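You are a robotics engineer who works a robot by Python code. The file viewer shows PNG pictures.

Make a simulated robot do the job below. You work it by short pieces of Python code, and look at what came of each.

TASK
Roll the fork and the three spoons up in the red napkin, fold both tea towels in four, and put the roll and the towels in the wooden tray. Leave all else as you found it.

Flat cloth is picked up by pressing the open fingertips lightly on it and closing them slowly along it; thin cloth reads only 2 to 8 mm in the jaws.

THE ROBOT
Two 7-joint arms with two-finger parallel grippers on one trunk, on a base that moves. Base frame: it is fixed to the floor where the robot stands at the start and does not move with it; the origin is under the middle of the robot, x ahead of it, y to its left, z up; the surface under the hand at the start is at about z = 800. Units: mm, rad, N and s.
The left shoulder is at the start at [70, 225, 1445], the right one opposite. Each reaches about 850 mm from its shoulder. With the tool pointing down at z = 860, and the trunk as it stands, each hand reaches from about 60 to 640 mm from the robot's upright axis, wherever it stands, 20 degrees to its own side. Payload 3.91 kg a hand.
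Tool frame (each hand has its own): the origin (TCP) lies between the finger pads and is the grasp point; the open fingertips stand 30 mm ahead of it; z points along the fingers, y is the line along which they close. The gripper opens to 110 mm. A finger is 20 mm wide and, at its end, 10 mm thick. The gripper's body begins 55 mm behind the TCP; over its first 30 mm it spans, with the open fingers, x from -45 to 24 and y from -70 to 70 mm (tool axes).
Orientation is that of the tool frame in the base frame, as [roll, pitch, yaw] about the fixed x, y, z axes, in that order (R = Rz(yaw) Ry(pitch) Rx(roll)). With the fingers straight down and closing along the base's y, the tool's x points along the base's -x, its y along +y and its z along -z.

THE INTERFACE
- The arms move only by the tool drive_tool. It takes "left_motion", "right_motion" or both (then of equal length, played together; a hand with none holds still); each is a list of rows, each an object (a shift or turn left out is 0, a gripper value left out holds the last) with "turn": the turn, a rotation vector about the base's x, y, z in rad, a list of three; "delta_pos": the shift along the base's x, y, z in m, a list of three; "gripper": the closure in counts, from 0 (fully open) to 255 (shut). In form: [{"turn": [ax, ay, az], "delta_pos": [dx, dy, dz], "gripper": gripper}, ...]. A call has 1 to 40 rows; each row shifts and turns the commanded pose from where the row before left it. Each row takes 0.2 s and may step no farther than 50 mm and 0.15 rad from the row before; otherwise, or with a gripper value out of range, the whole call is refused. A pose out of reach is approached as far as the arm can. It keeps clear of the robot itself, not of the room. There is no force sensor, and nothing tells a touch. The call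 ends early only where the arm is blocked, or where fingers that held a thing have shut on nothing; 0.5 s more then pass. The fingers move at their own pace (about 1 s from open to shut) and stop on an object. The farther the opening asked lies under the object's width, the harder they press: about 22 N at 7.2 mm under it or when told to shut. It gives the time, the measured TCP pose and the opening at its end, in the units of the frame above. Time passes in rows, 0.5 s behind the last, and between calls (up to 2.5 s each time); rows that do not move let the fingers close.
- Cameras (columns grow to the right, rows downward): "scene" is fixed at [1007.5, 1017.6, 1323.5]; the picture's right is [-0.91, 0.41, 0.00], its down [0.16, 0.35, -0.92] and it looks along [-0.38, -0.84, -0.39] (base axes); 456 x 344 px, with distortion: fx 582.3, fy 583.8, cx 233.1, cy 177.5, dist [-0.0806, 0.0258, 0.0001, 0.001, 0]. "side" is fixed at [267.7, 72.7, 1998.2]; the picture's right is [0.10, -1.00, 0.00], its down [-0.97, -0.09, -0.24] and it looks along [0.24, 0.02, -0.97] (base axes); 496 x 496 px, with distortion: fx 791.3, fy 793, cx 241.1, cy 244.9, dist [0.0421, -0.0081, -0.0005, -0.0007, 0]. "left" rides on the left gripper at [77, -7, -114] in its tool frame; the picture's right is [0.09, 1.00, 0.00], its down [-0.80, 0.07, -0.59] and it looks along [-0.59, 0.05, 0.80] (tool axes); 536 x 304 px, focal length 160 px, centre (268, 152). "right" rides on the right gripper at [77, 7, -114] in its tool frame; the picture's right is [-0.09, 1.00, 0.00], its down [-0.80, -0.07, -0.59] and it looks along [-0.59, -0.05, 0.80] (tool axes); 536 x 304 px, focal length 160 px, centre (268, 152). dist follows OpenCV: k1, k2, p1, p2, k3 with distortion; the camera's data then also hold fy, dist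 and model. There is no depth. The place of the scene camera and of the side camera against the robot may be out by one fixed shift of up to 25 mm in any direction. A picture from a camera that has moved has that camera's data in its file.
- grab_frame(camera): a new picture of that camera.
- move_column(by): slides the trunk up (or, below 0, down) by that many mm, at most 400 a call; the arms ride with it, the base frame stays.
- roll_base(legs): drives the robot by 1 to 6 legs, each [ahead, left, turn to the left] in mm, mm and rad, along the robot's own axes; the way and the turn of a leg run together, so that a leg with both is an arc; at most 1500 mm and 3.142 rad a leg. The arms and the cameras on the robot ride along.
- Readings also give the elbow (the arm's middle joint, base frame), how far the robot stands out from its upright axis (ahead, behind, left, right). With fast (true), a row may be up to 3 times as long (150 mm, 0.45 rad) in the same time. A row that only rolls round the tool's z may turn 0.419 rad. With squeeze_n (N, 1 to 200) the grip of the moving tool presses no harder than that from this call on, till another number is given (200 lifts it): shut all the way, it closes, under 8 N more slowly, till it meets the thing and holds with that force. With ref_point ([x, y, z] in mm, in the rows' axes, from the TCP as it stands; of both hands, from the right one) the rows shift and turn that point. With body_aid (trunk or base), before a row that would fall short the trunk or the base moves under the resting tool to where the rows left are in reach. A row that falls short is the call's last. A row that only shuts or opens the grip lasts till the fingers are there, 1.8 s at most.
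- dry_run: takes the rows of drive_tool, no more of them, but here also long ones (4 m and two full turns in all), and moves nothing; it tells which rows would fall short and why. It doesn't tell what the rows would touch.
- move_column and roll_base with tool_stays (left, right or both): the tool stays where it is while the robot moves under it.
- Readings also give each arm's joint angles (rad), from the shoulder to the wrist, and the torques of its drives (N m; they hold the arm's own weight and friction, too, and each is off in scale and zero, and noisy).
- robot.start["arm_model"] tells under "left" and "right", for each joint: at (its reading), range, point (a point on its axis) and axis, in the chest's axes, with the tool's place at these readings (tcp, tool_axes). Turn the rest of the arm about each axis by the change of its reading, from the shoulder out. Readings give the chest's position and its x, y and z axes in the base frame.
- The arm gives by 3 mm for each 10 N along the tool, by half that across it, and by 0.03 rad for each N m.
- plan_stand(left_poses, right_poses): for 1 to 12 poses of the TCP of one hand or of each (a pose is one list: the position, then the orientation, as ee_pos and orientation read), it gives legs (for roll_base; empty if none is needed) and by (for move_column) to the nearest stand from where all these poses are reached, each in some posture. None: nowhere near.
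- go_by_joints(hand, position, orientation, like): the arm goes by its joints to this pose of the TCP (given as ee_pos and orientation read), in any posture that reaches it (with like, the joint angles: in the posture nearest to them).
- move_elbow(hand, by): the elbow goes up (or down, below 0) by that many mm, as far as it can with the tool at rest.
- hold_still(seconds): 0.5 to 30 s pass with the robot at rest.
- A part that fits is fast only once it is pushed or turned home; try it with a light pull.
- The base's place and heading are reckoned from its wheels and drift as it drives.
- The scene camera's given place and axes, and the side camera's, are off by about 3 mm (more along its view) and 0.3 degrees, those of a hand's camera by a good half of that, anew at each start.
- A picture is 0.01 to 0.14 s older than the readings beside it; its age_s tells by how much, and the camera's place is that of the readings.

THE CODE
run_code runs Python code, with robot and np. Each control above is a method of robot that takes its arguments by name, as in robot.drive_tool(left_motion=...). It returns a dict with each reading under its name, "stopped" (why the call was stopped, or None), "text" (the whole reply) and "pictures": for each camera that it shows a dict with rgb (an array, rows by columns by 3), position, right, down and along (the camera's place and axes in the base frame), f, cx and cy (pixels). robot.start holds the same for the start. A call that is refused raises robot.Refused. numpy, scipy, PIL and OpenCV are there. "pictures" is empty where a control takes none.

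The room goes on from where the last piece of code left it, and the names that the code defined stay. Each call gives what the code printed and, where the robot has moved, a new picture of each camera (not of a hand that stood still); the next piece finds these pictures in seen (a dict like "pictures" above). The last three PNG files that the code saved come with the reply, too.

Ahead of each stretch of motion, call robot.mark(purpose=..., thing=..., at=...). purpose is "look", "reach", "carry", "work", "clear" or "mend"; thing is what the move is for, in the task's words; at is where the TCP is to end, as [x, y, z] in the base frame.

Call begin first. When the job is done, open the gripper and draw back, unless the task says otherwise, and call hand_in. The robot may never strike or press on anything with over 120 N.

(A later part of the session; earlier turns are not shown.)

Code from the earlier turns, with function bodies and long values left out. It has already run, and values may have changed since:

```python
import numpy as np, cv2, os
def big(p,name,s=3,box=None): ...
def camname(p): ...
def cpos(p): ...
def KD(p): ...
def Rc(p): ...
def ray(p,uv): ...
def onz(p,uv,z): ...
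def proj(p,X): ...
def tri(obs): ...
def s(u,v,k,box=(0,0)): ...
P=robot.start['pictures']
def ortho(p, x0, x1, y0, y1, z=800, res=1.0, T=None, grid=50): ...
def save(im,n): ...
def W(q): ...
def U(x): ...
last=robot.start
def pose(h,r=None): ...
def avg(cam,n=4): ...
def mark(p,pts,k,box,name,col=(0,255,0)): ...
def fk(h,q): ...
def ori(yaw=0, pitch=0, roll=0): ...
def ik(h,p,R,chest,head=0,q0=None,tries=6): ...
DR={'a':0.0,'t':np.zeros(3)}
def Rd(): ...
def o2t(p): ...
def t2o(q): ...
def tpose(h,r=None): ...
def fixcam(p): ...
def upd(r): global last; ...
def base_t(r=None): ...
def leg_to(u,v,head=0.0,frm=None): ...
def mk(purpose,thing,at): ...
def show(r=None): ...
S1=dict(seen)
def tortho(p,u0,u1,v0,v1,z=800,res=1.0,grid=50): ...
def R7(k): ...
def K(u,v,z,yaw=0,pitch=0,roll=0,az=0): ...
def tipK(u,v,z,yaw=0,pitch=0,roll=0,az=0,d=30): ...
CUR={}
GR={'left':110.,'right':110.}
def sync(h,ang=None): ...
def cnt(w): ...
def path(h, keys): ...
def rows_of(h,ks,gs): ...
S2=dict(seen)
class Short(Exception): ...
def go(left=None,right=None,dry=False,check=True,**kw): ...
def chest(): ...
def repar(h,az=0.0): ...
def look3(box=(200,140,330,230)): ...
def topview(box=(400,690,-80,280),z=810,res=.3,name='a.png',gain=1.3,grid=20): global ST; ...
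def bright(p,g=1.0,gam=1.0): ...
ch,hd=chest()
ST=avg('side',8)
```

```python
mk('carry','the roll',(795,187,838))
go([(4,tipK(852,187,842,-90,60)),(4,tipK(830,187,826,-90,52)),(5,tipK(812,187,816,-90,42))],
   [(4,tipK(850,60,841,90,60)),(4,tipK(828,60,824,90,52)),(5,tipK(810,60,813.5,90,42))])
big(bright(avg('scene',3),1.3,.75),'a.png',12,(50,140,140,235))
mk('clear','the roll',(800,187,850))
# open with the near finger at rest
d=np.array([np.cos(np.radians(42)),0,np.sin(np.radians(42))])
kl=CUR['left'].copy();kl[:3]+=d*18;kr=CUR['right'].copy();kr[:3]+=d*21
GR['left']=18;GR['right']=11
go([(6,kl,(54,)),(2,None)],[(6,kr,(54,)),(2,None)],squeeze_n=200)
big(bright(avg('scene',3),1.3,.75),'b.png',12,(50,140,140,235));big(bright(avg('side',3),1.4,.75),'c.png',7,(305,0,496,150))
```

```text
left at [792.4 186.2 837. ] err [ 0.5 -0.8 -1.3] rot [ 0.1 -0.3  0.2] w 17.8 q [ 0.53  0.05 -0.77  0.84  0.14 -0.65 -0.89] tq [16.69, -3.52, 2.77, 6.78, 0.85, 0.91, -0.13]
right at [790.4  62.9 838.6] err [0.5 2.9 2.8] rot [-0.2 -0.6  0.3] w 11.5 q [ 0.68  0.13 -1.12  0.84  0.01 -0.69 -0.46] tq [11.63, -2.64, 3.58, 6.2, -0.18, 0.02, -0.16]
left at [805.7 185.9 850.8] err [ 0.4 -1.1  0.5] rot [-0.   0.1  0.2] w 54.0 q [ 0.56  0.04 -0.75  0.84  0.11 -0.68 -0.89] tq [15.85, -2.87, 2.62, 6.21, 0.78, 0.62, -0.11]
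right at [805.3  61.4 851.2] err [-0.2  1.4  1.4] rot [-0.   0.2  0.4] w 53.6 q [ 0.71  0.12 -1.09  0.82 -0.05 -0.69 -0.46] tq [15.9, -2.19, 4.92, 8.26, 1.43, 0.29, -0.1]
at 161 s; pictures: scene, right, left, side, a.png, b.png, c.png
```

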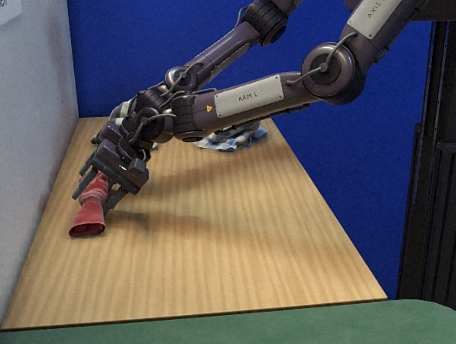

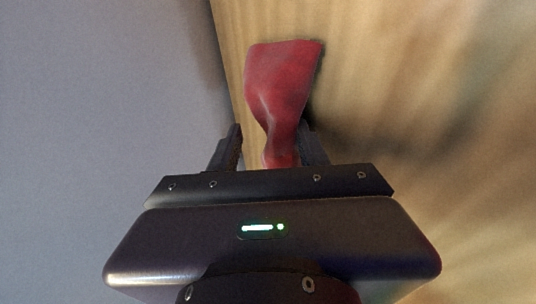

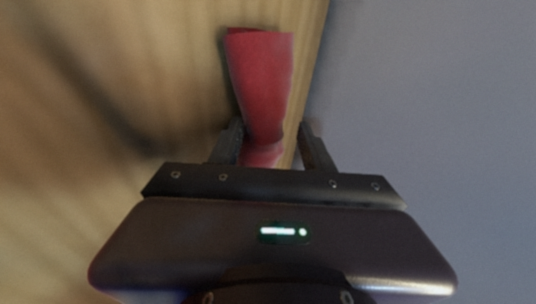

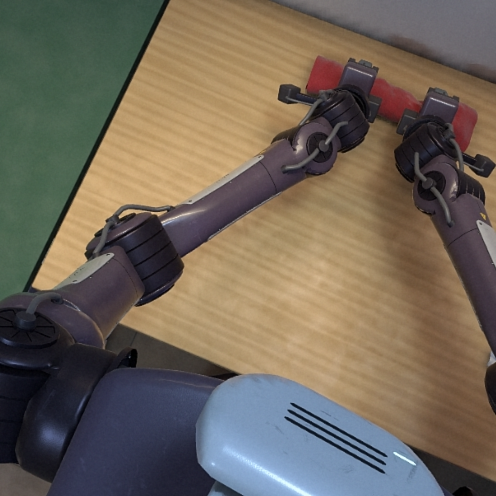

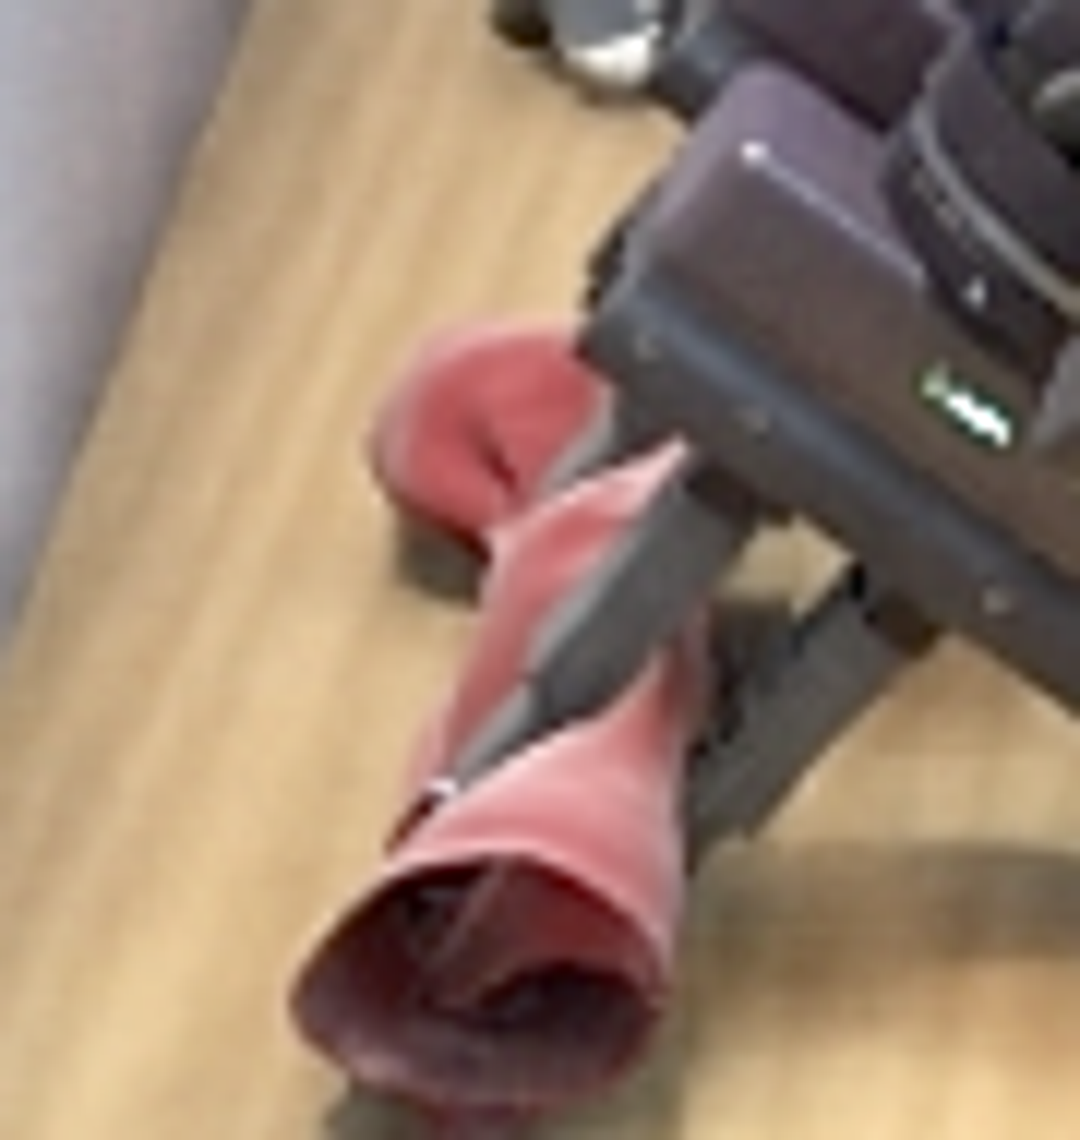

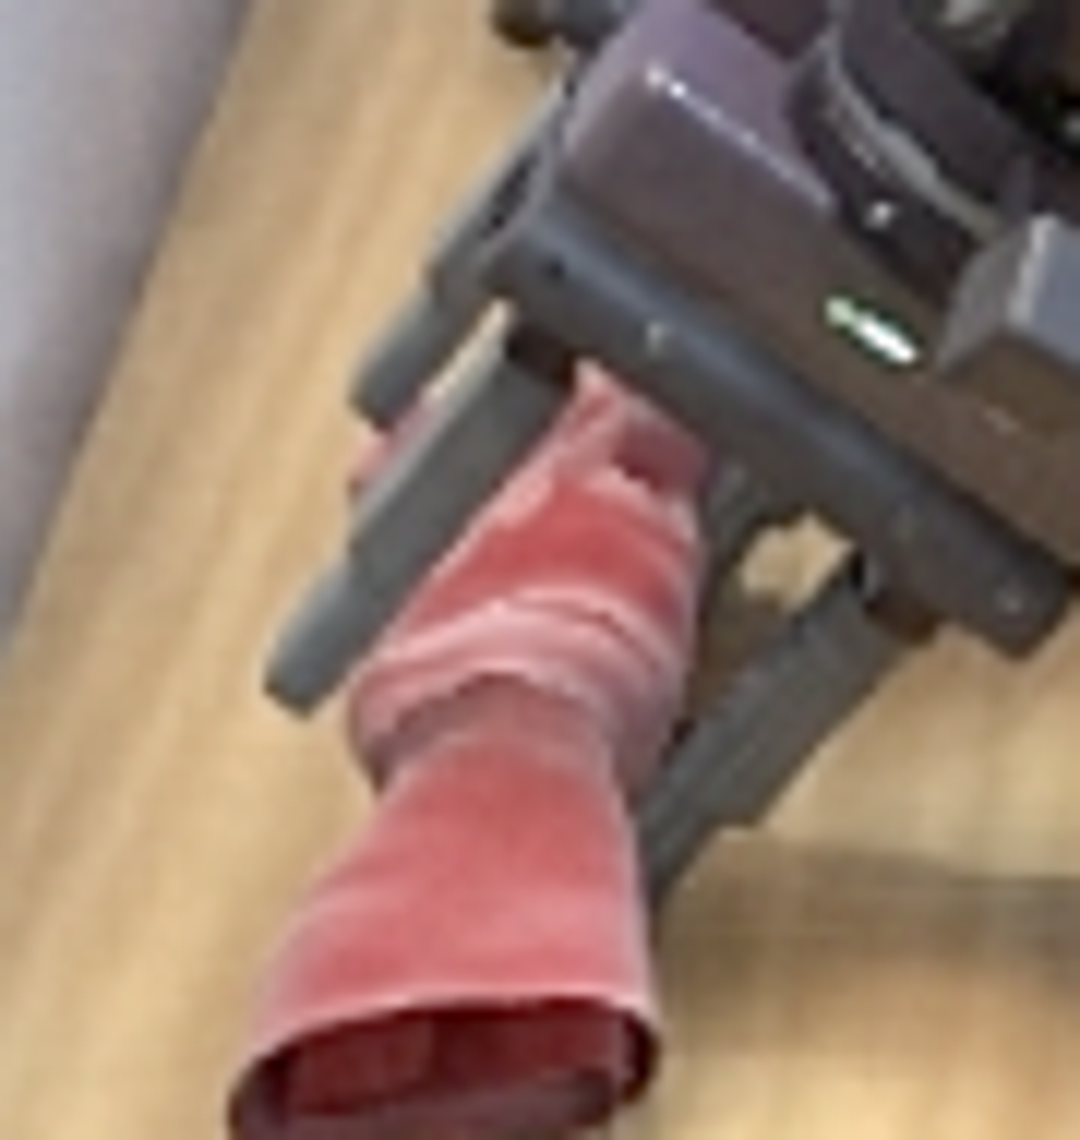

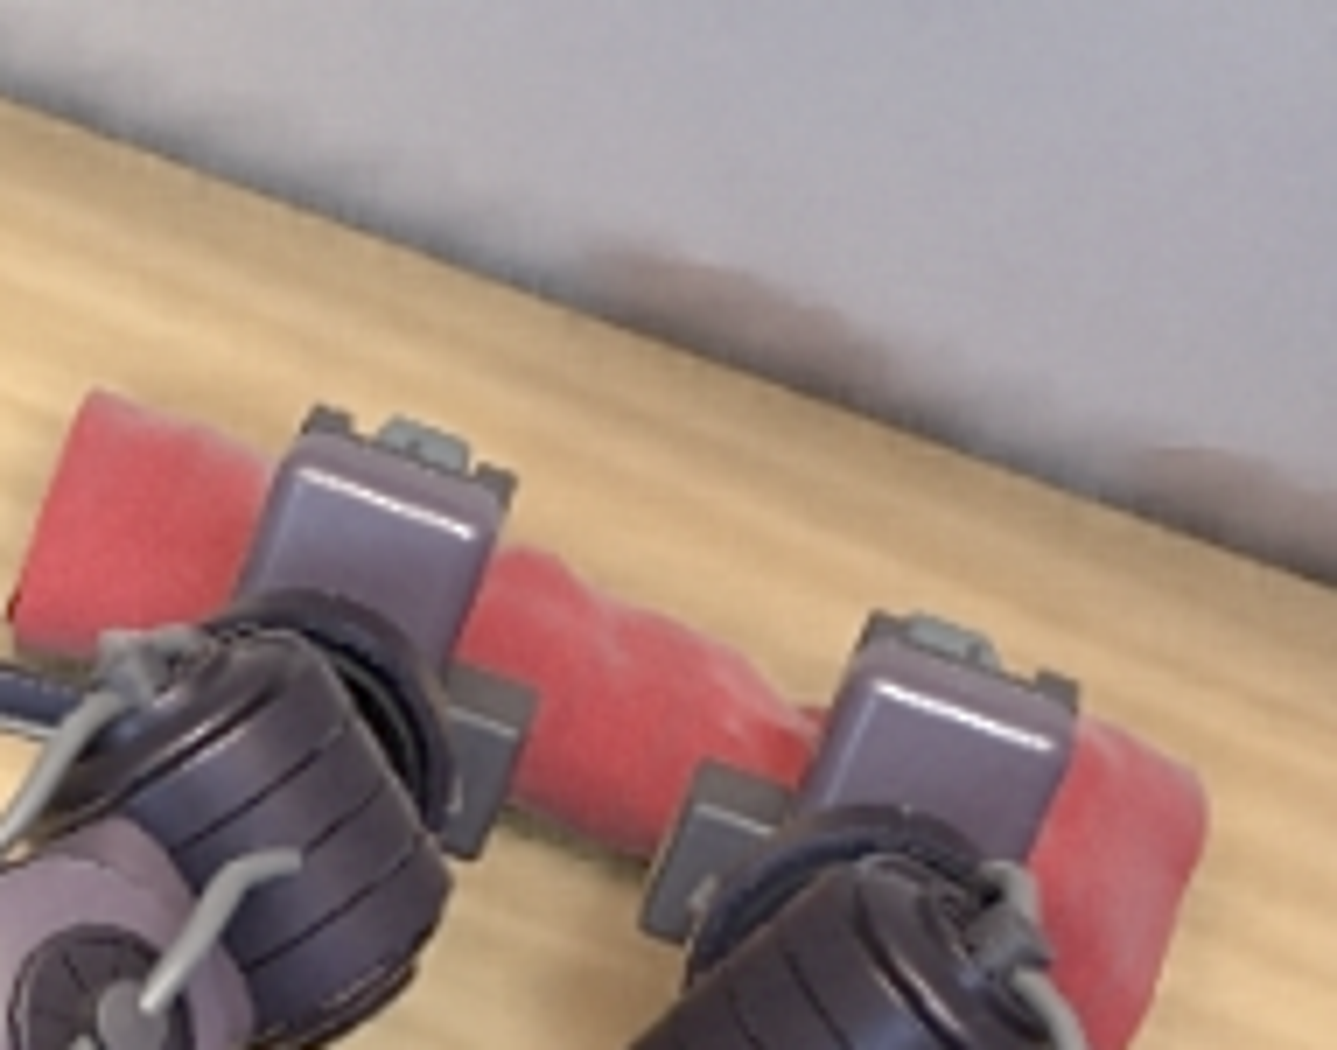

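```python
mk('clear','the roll',(640,250,960))
z=R7(CUR['left'])[:,2]
kl=CUR['left'].copy();kl[:3]-=z*55;kr=CUR['right'].copy();kr[:3]-=z*55
go([(6,kl),(7,K(620,260,965,-90,25))],[(6,kr),(7,K(600,-40,990,90,20))])
big(bright(avg('scene',6),1.3,.75),'b.png',12,(50,150,140,250));topview((740,930,-50,310),z=815,gain=1.4,res=.28,name='a.png',grid=20)
```

```text
left at [619.8 259.2 965.4] err [-0.2 -0.8  0.4] rot [ 0.  -0.1  0.3] w 54.0 q [-0.03  0.2  -0.3   1.93 -0.19 -1.42 -1.01] tq [8.29, 0.06, 1.34, 7.12, 0.37, 0.37, -0.04]
right at [600.1 -39.  991.5] err [0.1 1.  1.5] rot [-0.2  0.   0.2] w 53.6 q [ 0.03 -0.09  0.05  1.94 -1.13 -1.66 -0.53] tq [8.85, -1.56, -1.34, 10.26, 0.5, 0.04, -0.01]
at 165 s; pictures: scene, right, left, side, b.png, a.png
```

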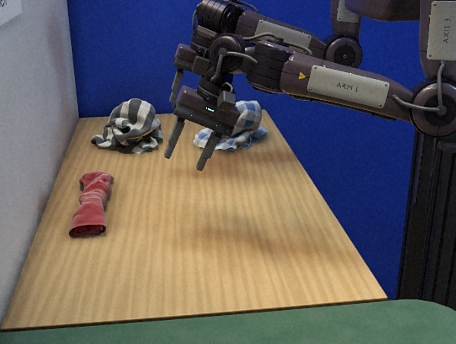

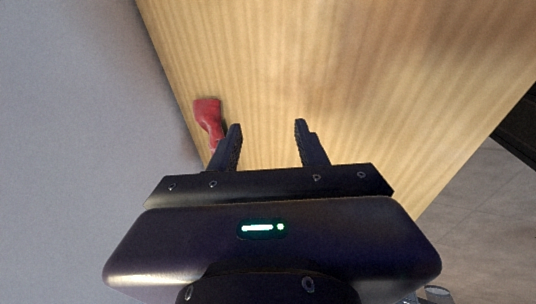

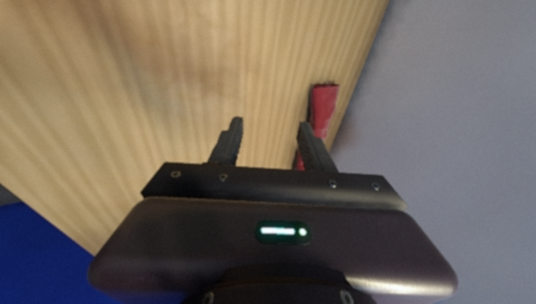

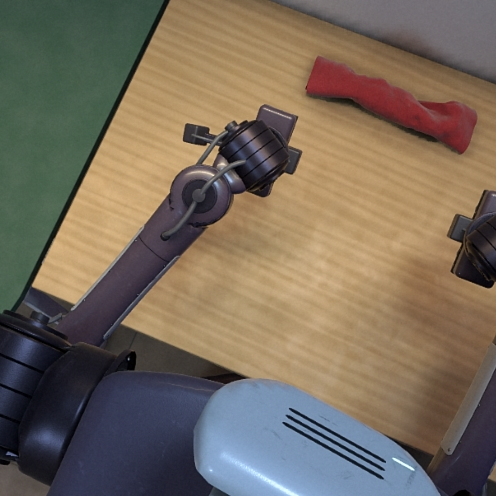

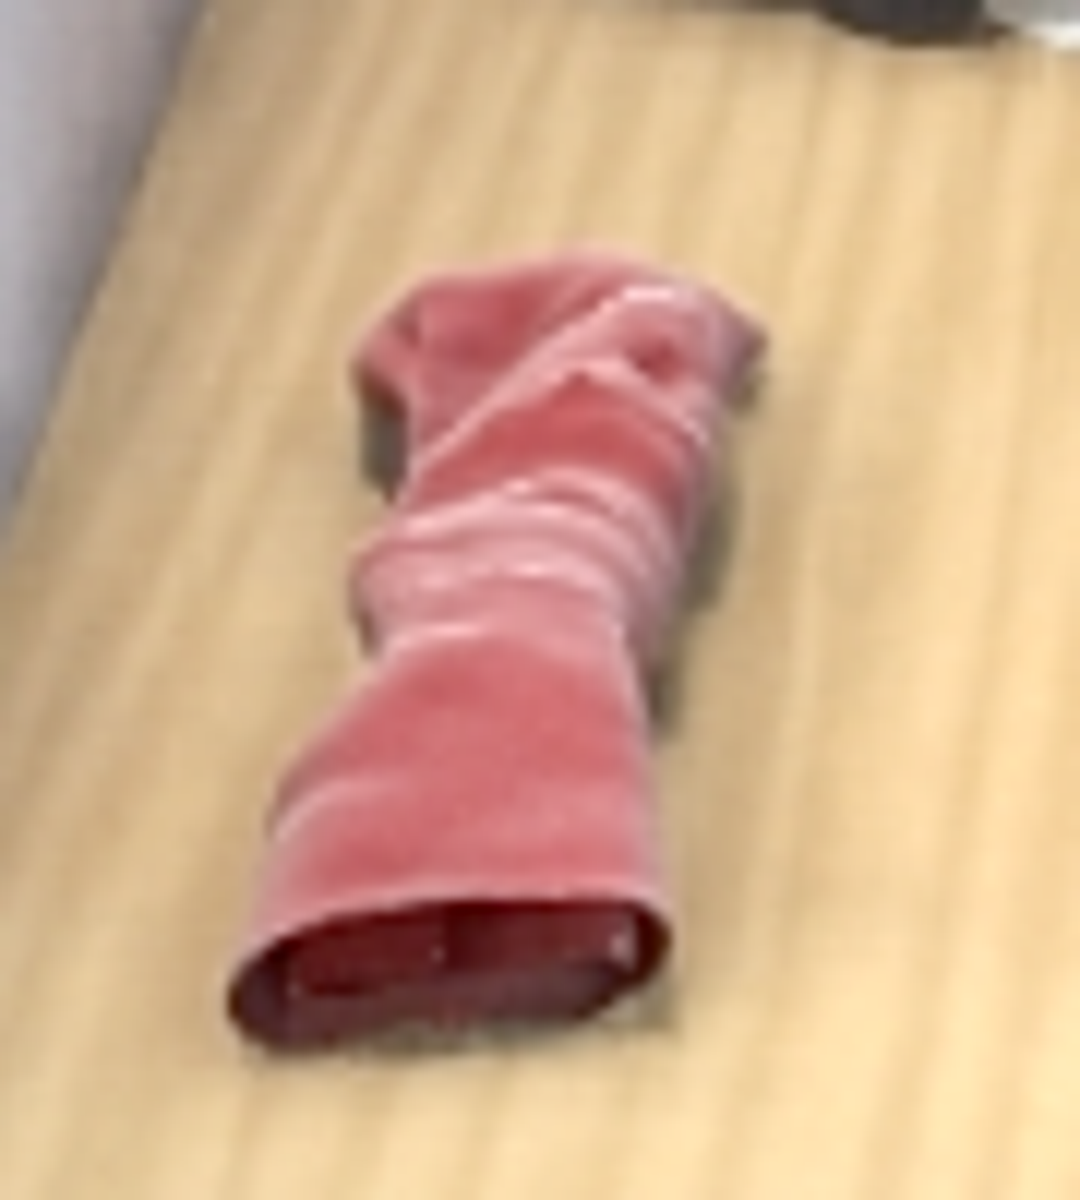

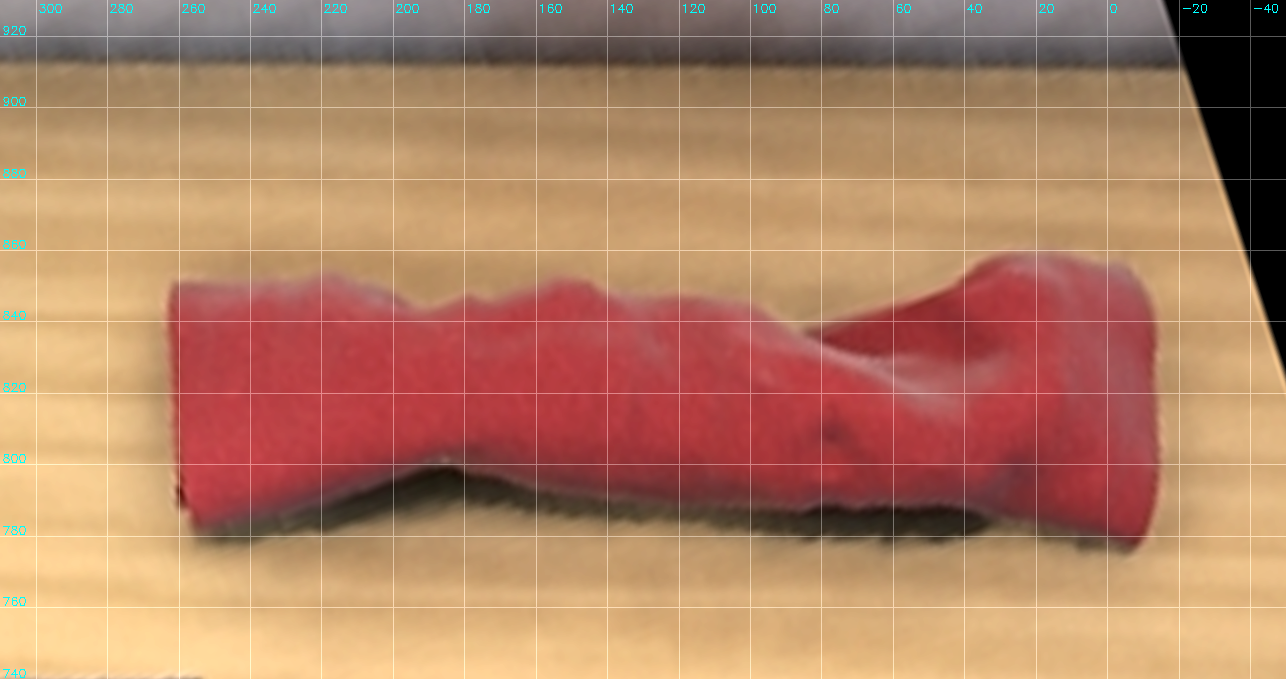

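```python
big(bright(P['right'],1.1,.85),'a.png',7,(5,25,195,170));big(bright(S1['right'],1.1,.85),'b.png',7,(0,0,190,150));big(bright(S2['right'],1.1,.85),'c.png',4.5,(70,0,360,85))
```

```text
at 165 s; pictures: a.png, b.png, c.png
```

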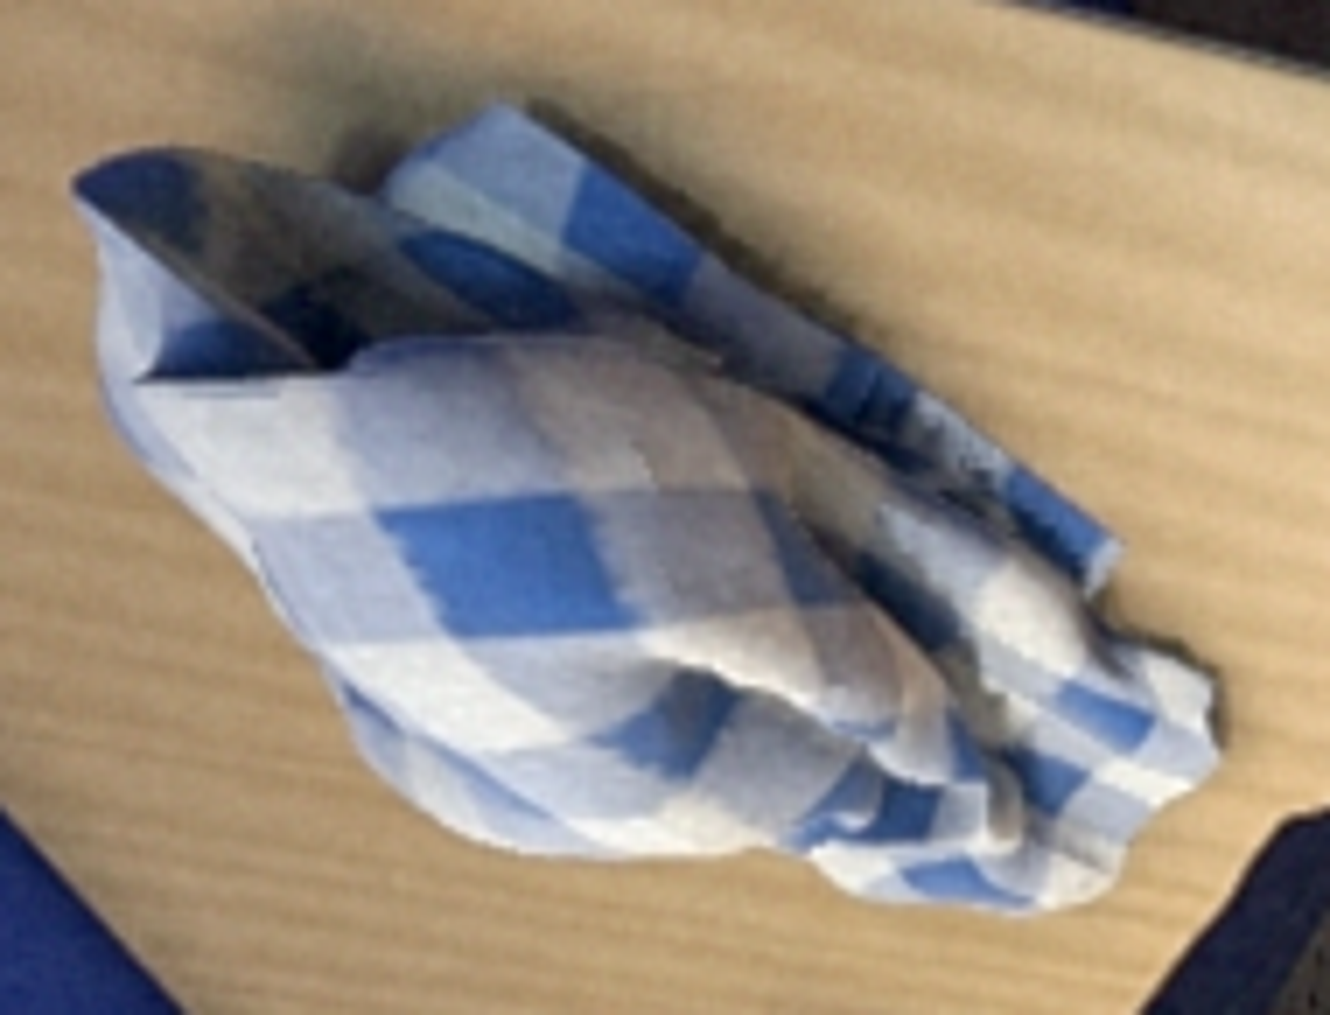

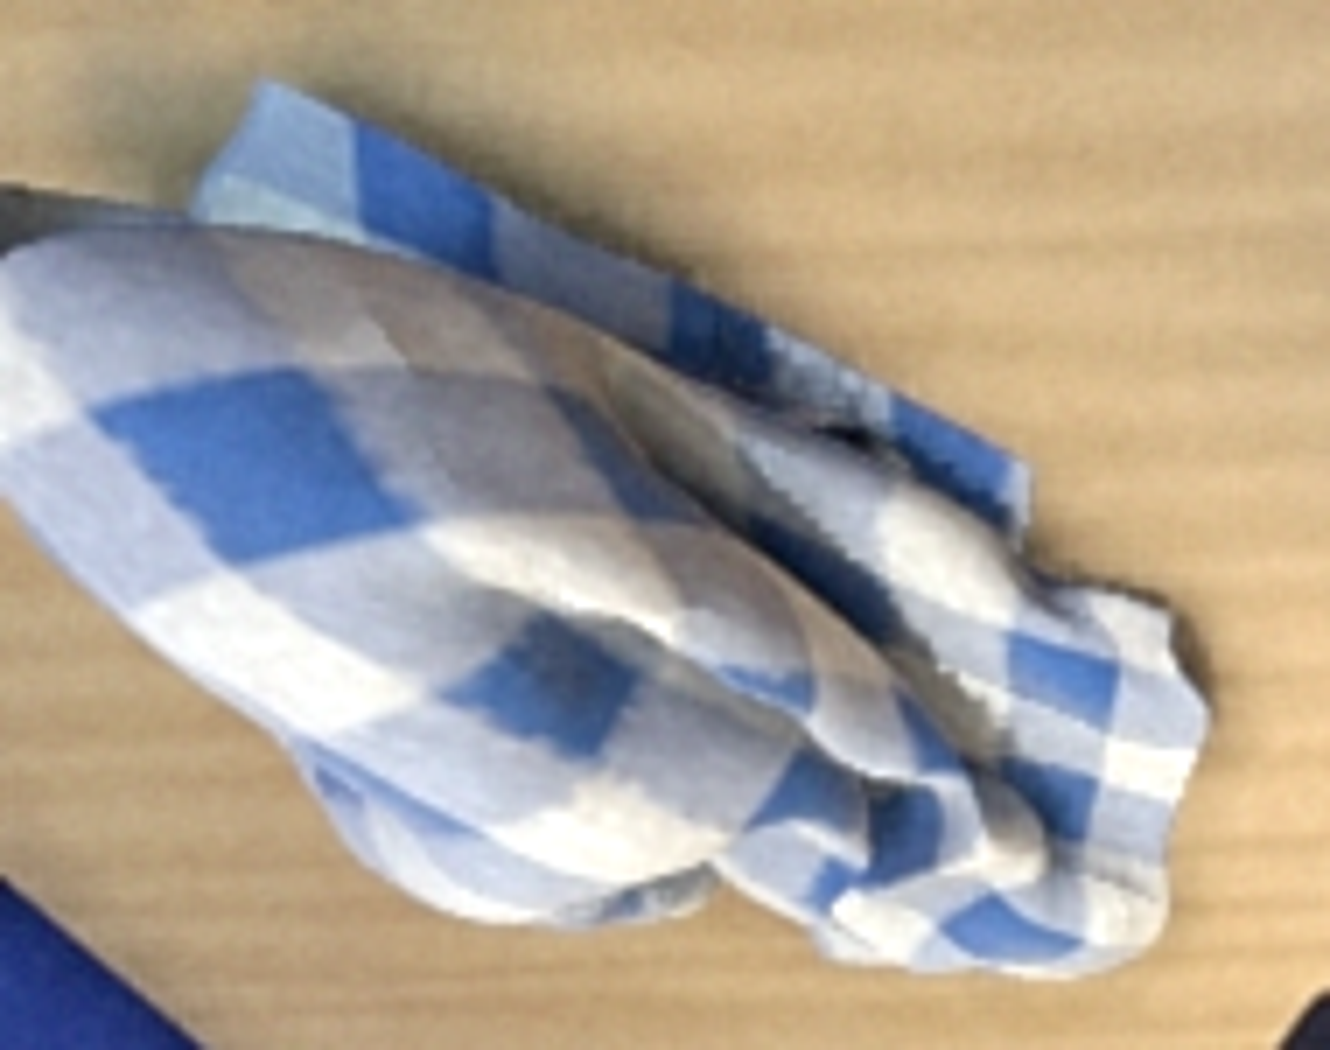

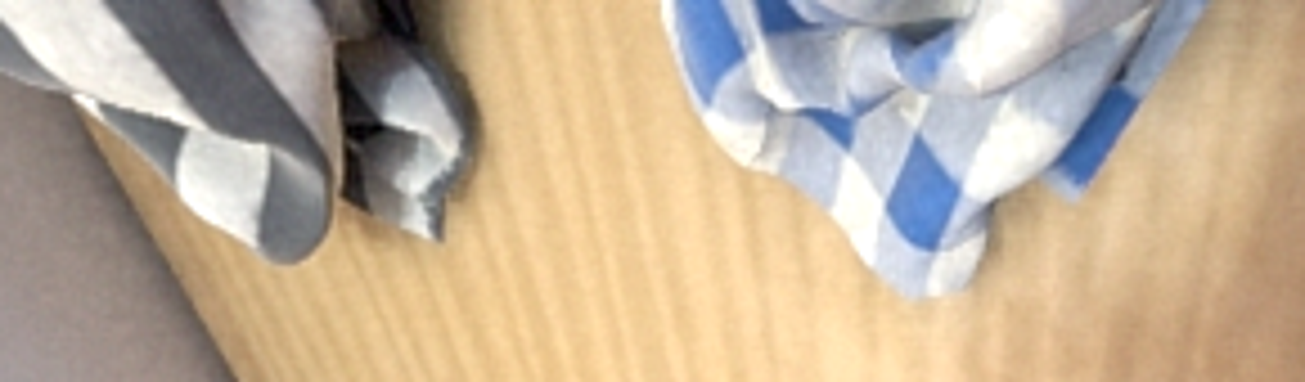

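```python
D0=dict(DR)
Pr=P['right'];S1r=fixcam(S1['right']);S2r=fixcam(S2['right']);SC=avg('scene',8)
for k,o in {'A':[(Pr,s(1125,545,7,(5,25))),(S1r,s(1028,465,7)),(S2r,s(1078,200,4.5,(70,0)))],
 'A_side':[(Pr,s(1088,598,7,(5,25))),(S1r,s(1015,548,7)),(S2r,s(1040,178,4.5,(70,0)))],
 'bend':[(Pr,s(505,100,7,(5,25))),(S1r,s(268,78,7))],
 'sq1':[(Pr,s(1110,535,7,(5,25))),(S1r,s(1008,458,7))],'sq2':[(Pr,s(1015,470,7,(5,25))),(S1r,s(892,395,7))],'sq4':[(Pr,s(845,345,7,(5,25))),(S1r,s(675,280,7))],'sq6':[(Pr,s(587,160,7,(5,25))),(S1r,s(355,122,7))],
 'left tip':[(Pr,s(1220,755,7,(5,25))),(S1r,s(1208,715,7)),(S2r,s(910,298,4.5,(70,0)))]}.items():
    X,e=tri(o);print(k,U(X),e, [U(onz(p,uv,803)).round() for p,uv in o])
a=tortho(Pr,340,600,-380,-100,z=805,res=.4,grid=20);b=tortho(S1['right'],340,600,-380,-100,z=805,res=.4,grid=20)
save(np.hstack([a,b]),'a.png');big(bright(SC,1.1,.85),'b.png',7,(85,90,275,160))
```

```text
A [ 443.94 -169.58  796.54] [array([-1.1,  0.4]), array([ 1.3, -0.3]), array([ 0.4, -0.1])] [array([ 440., -164.,  803.]), array([ 444., -168.,  803.]), array([ 444., -170.,  803.])]
A_side [ 457.61 -176.92  804.69] [array([-0.8,  0.4]), array([ 0.4, -2. ]), array([-1.5, -0.1])] [array([ 457., -176.,  803.]), array([ 461., -180.,  803.]), array([ 456., -177.,  803.])]
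bend [ 364.03 -281.75  801.47] [array([-1.2,  0.1]), array([ 1.2, -0.3])] [array([ 363., -278.,  803.]), array([ 364., -282.,  803.])]
sq1 [ 441.66 -173.38  796.5 ] [array([-1.3,  0.3]), array([ 1.3, -0.6])] [array([ 438., -167.,  803.]), array([ 442., -171.,  803.])]
sq2 [ 427.04 -192.58  798.61] [array([-0.9,  0.2]), array([ 0.9, -0.3])] [array([ 425., -188.,  803.]), array([ 427., -191.,  803.])]
sq4 [ 402.32 -224.46  801.51] [array([-0.9,  0.1]), array([ 0.9, -0.3])] [array([ 401., -222.,  803.]), array([ 403., -225.,  803.])]
sq6 [ 372.19 -267.17  804.14] [array([-1.4,  0.1]), array([ 1.4, -0.4])] [array([ 372., -266.,  803.]), array([ 372., -271.,  803.])]
left tip [ 500.91 -145.75  808.04] [array([-0.7,  0.9]), array([ 0.7, -1.5]), array([-0.4, -0.4])] [array([ 502., -147.,  803.]), array([ 505., -151.,  803.]), array([ 502., -144.,  803.])]
at 165 s; pictures: a.png, b.png
```

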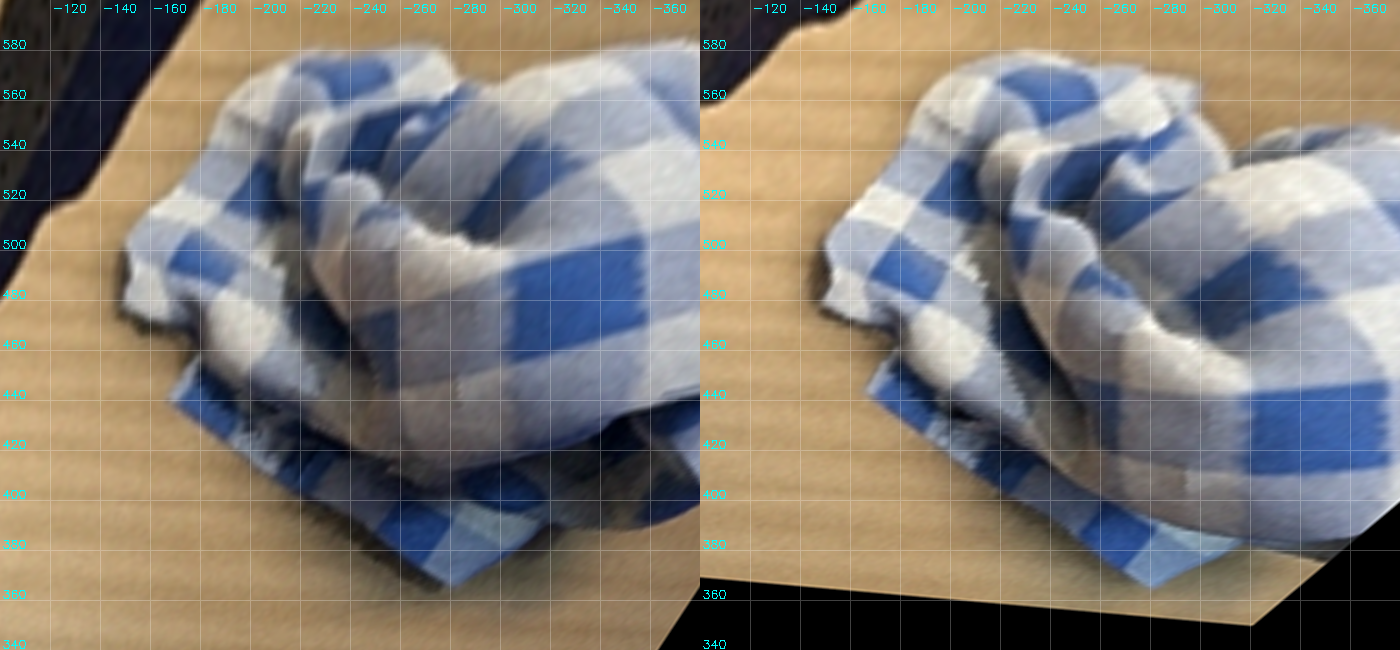

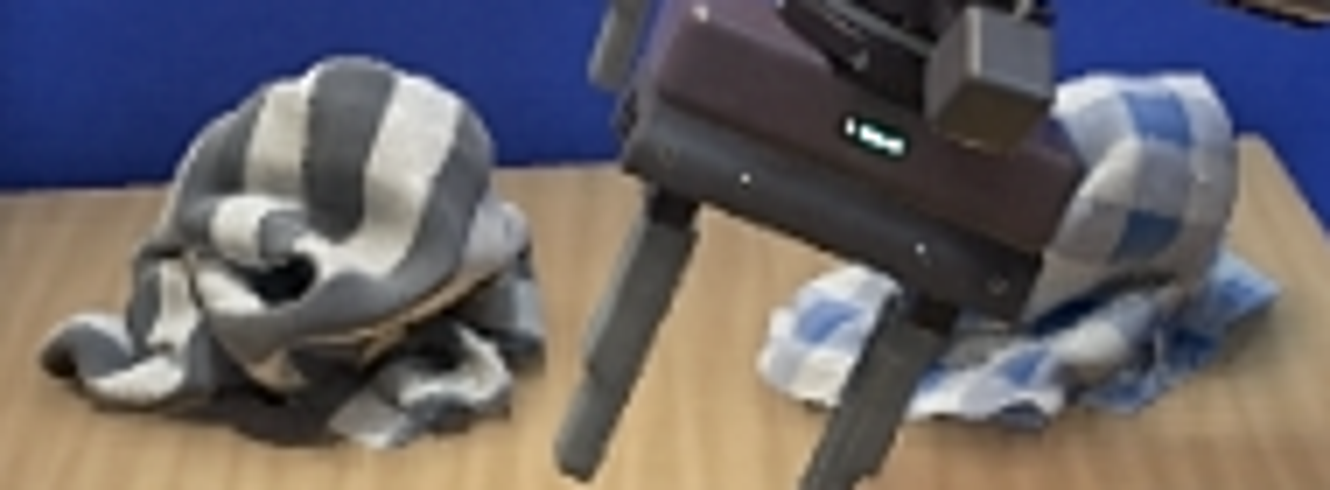

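```python
mk('reach','blue tea towel, a corner',(438,-178,870))
r=upd(robot.move_column(by=84));sync('left');sync('right')
go(None,[(11,tipK(470,-140,930,-10,12),24),(6,tipK(436,-176,845,-35,0))])
pr=avg('right',5);HB=pr
big(bright(pr,1.1,.85),'a.png',5,(130,0,390,190));save(bright(tortho(pr,380,500,-250,-120,z=802,res=.15,grid=10),1.2,.85),'b.png')
```

```text
stretched 1.28 rows 23
right at [ 436.  -175.5  875.1] err [-0.   0.5  0.1] rot [-0.   0.1  0.2] w 24.4 q [-0.41 -0.06  0.27  1.77 -0.22 -1.35  0.55] tq [2.88, 1.24, 0.31, 10.52, 0.15, -0.02, -0.08]
at 172 s; pictures: scene, right, left, side, a.png, b.png
```

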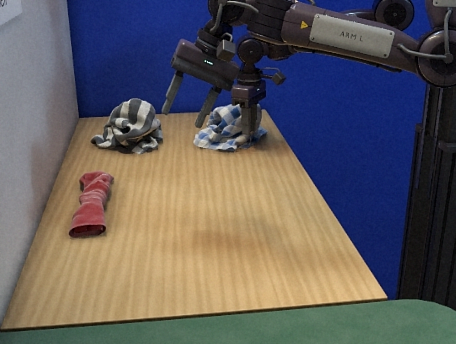

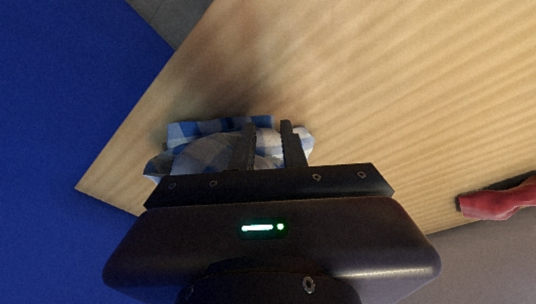

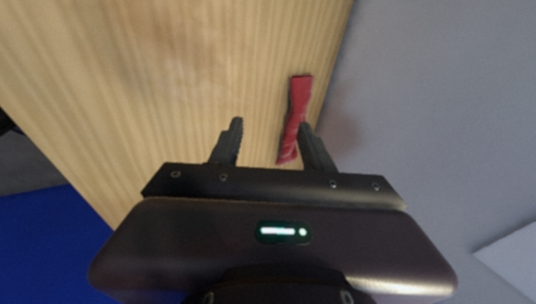

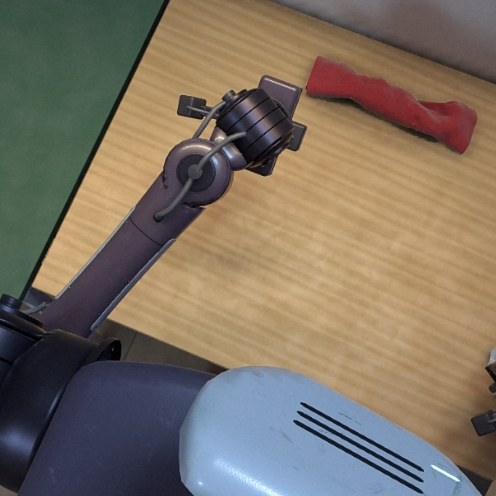

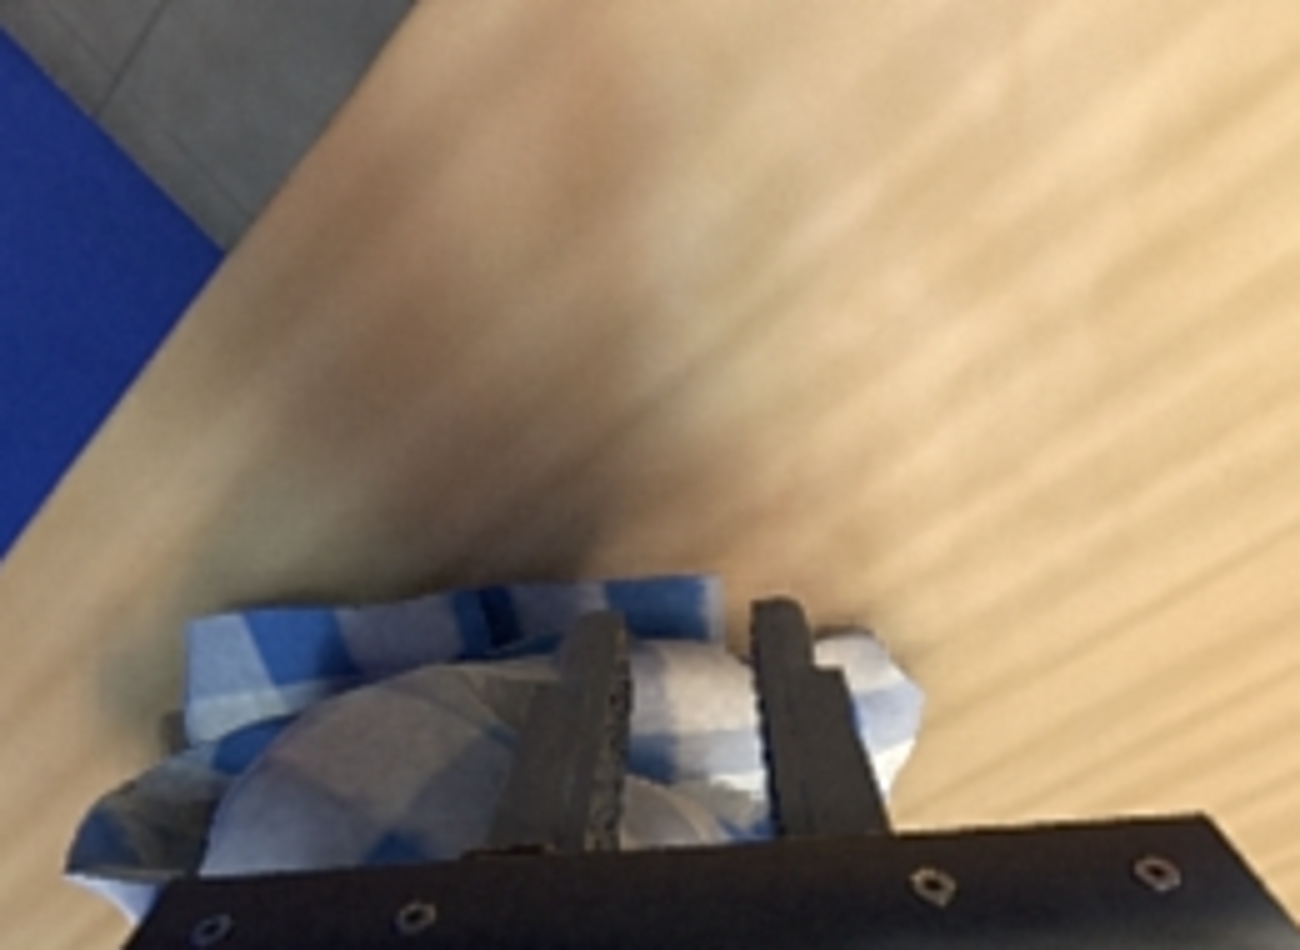

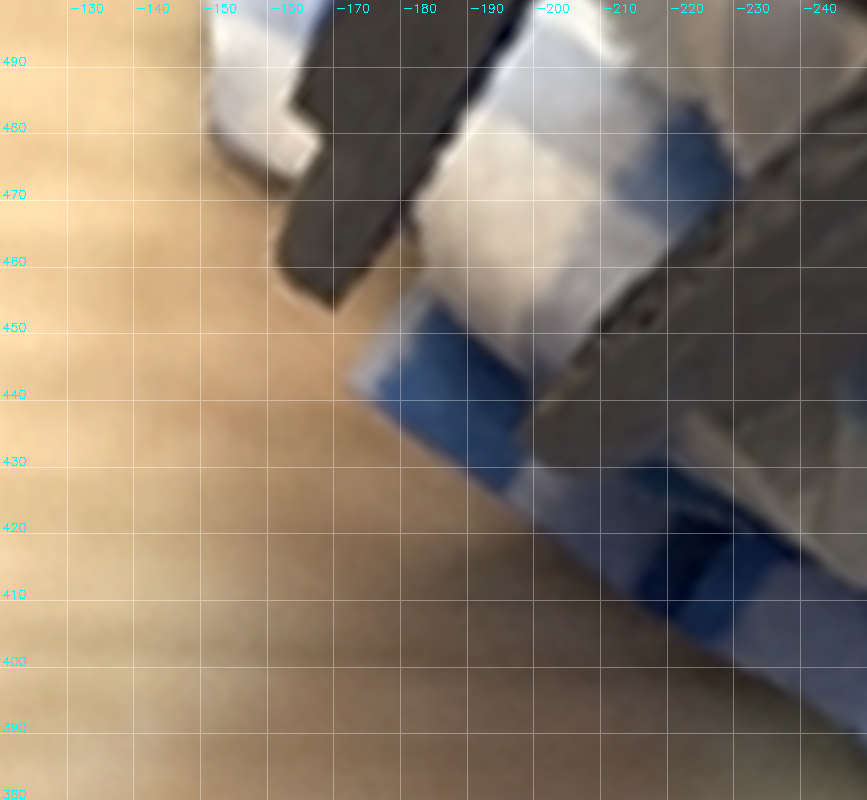

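```python
mk('reach','blue tea towel, a corner',(438,-188,830))
go(None,[(3,tipK(435,-185,820,-35,0)),(4,tipK(438,-188,799.3,-35,0)),(1,None)])
mk('work','blue tea towel, lifted by its corner',(480,-20,1380))
go(None,[(6,tipK(434,-194,799.5,-35,0),(0,)),(1,None,0)])
print(last['right_gripper_width'])
go(None,[(3,tipK(425,-180,825,-35,2)),(5,tipK(410,-130,905,-30,10))])
big(bright(avg('right',3),1.1,.85),'a.png',4,(110,0,410,190));big(bright(avg('scene',3),1.1,.85),'b.png',7,(170,60,320,170))
```

```text
right at [ 438.  -187.6  832.5] err [0.  0.4 3.2] rot [-0.8  0.2 -0. ] w 24.1 q [-0.36 -0.02  0.26  1.6  -0.19 -1.24  0.54] tq [1.54, 0.79, 0.67, 6.99, 0.0, 0.36, -0.15]
right at [ 435.1 -193.6  832.7] err [1.1 0.4 3.2] rot [-0.7  0.  -0.2] w 0.0 q [-0.36 -0.02  0.28  1.6  -0.2  -1.24  0.54] tq [0.58, 0.58, 0.91, 7.34, -0.05, 0.17, -0.16]
0.0
right at [ 404.7 -129.5  934.4] err [-0.1  0.5 -0.1] rot [-0.1  0.1  0.2] w 0.0 q [-0.7  -0.04  0.12  2.1  -0.19 -1.22  0.6 ] tq [-0.45, -0.27, 1.1, 11.08, -0.04, 0.07, -0.14]
at 178 s; pictures: scene, right, side, a.png, b.png
```

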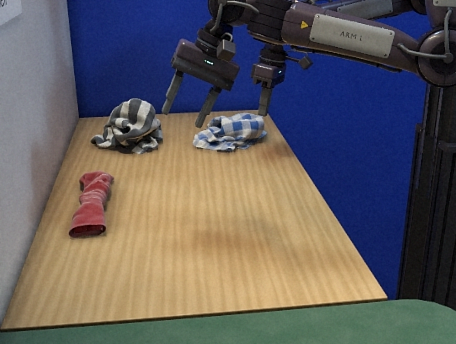

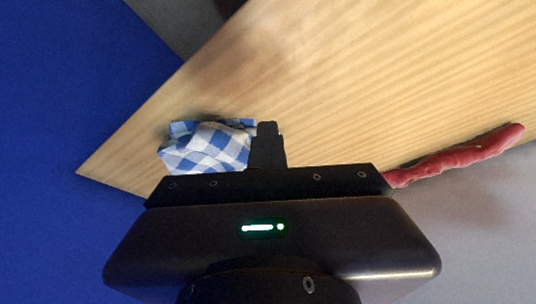

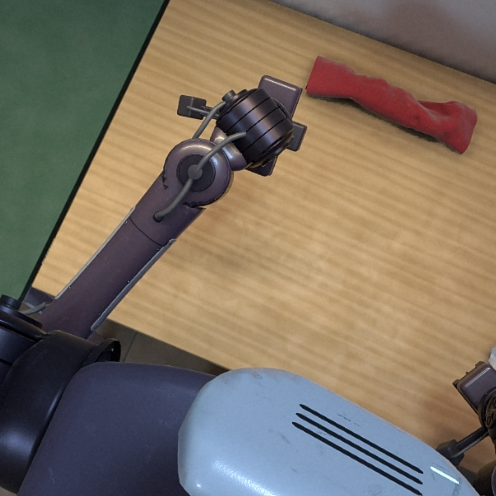

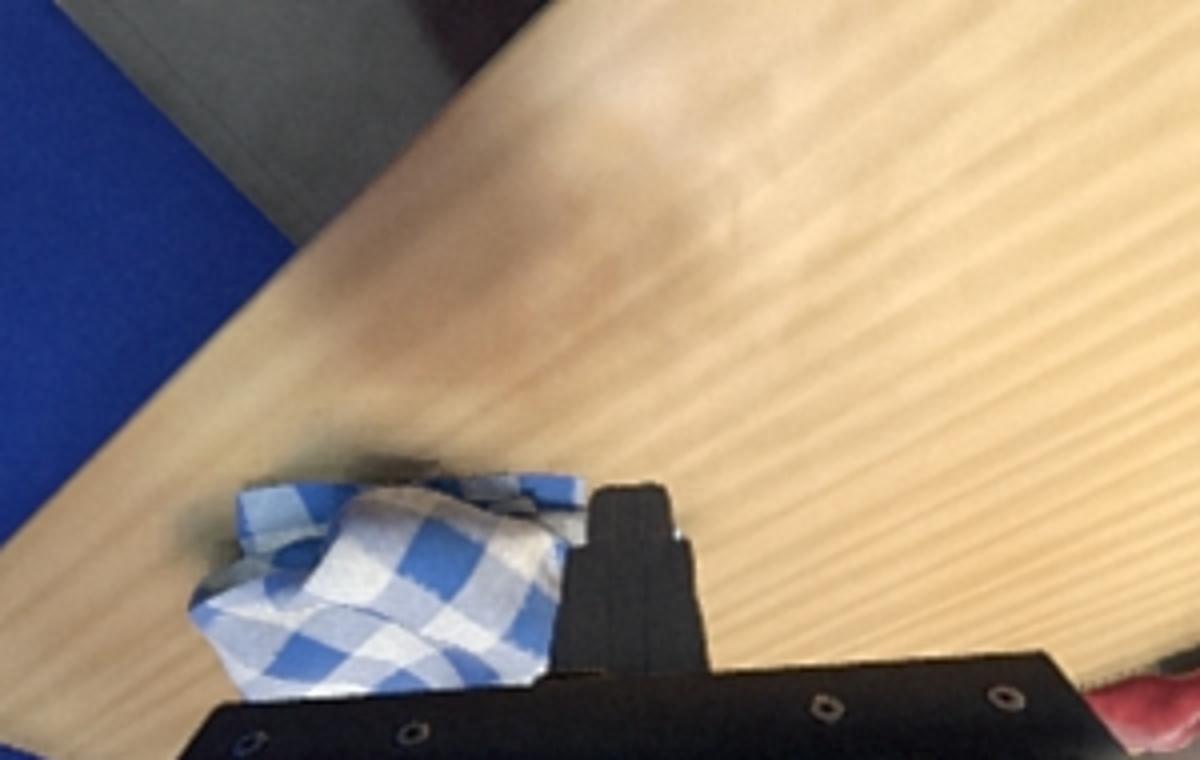

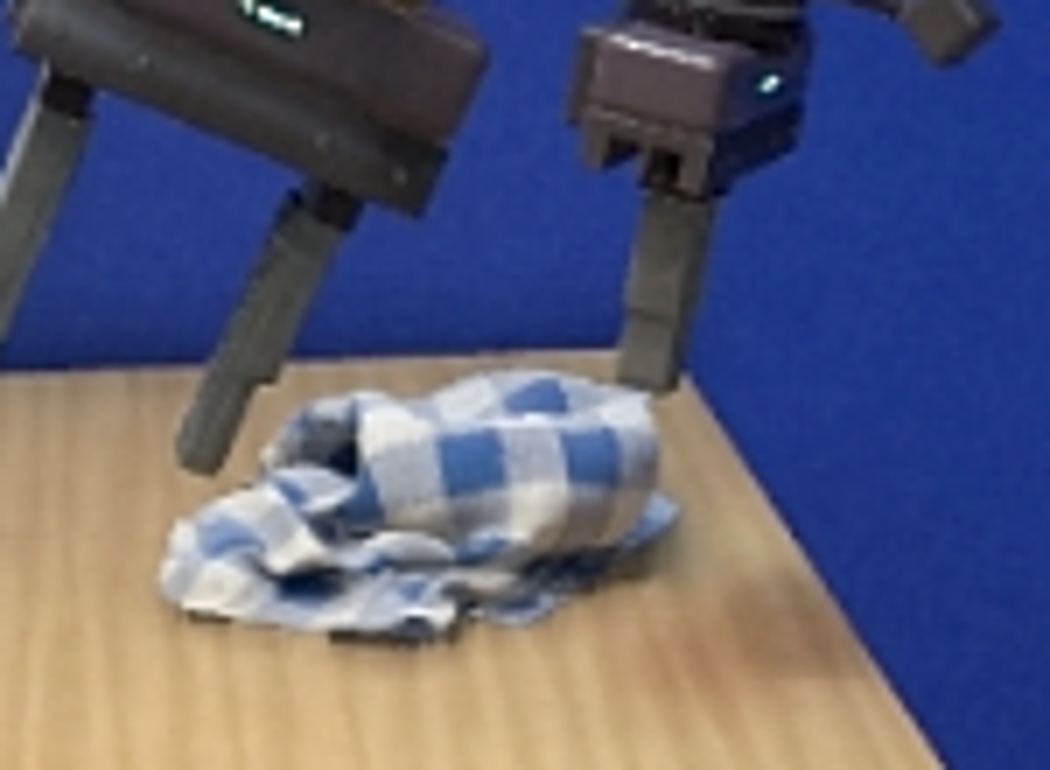

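```python
pr=avg('right',6)
big(bright(pr,1.1,.85),'a.png',10,(150,100,290,180));save(bright(tortho(pr,340,500,-320,-120,z=802,res=.17,grid=10),1.2,.85),'b.png')
```

```text
at 178 s; pictures: a.png, b.png
```

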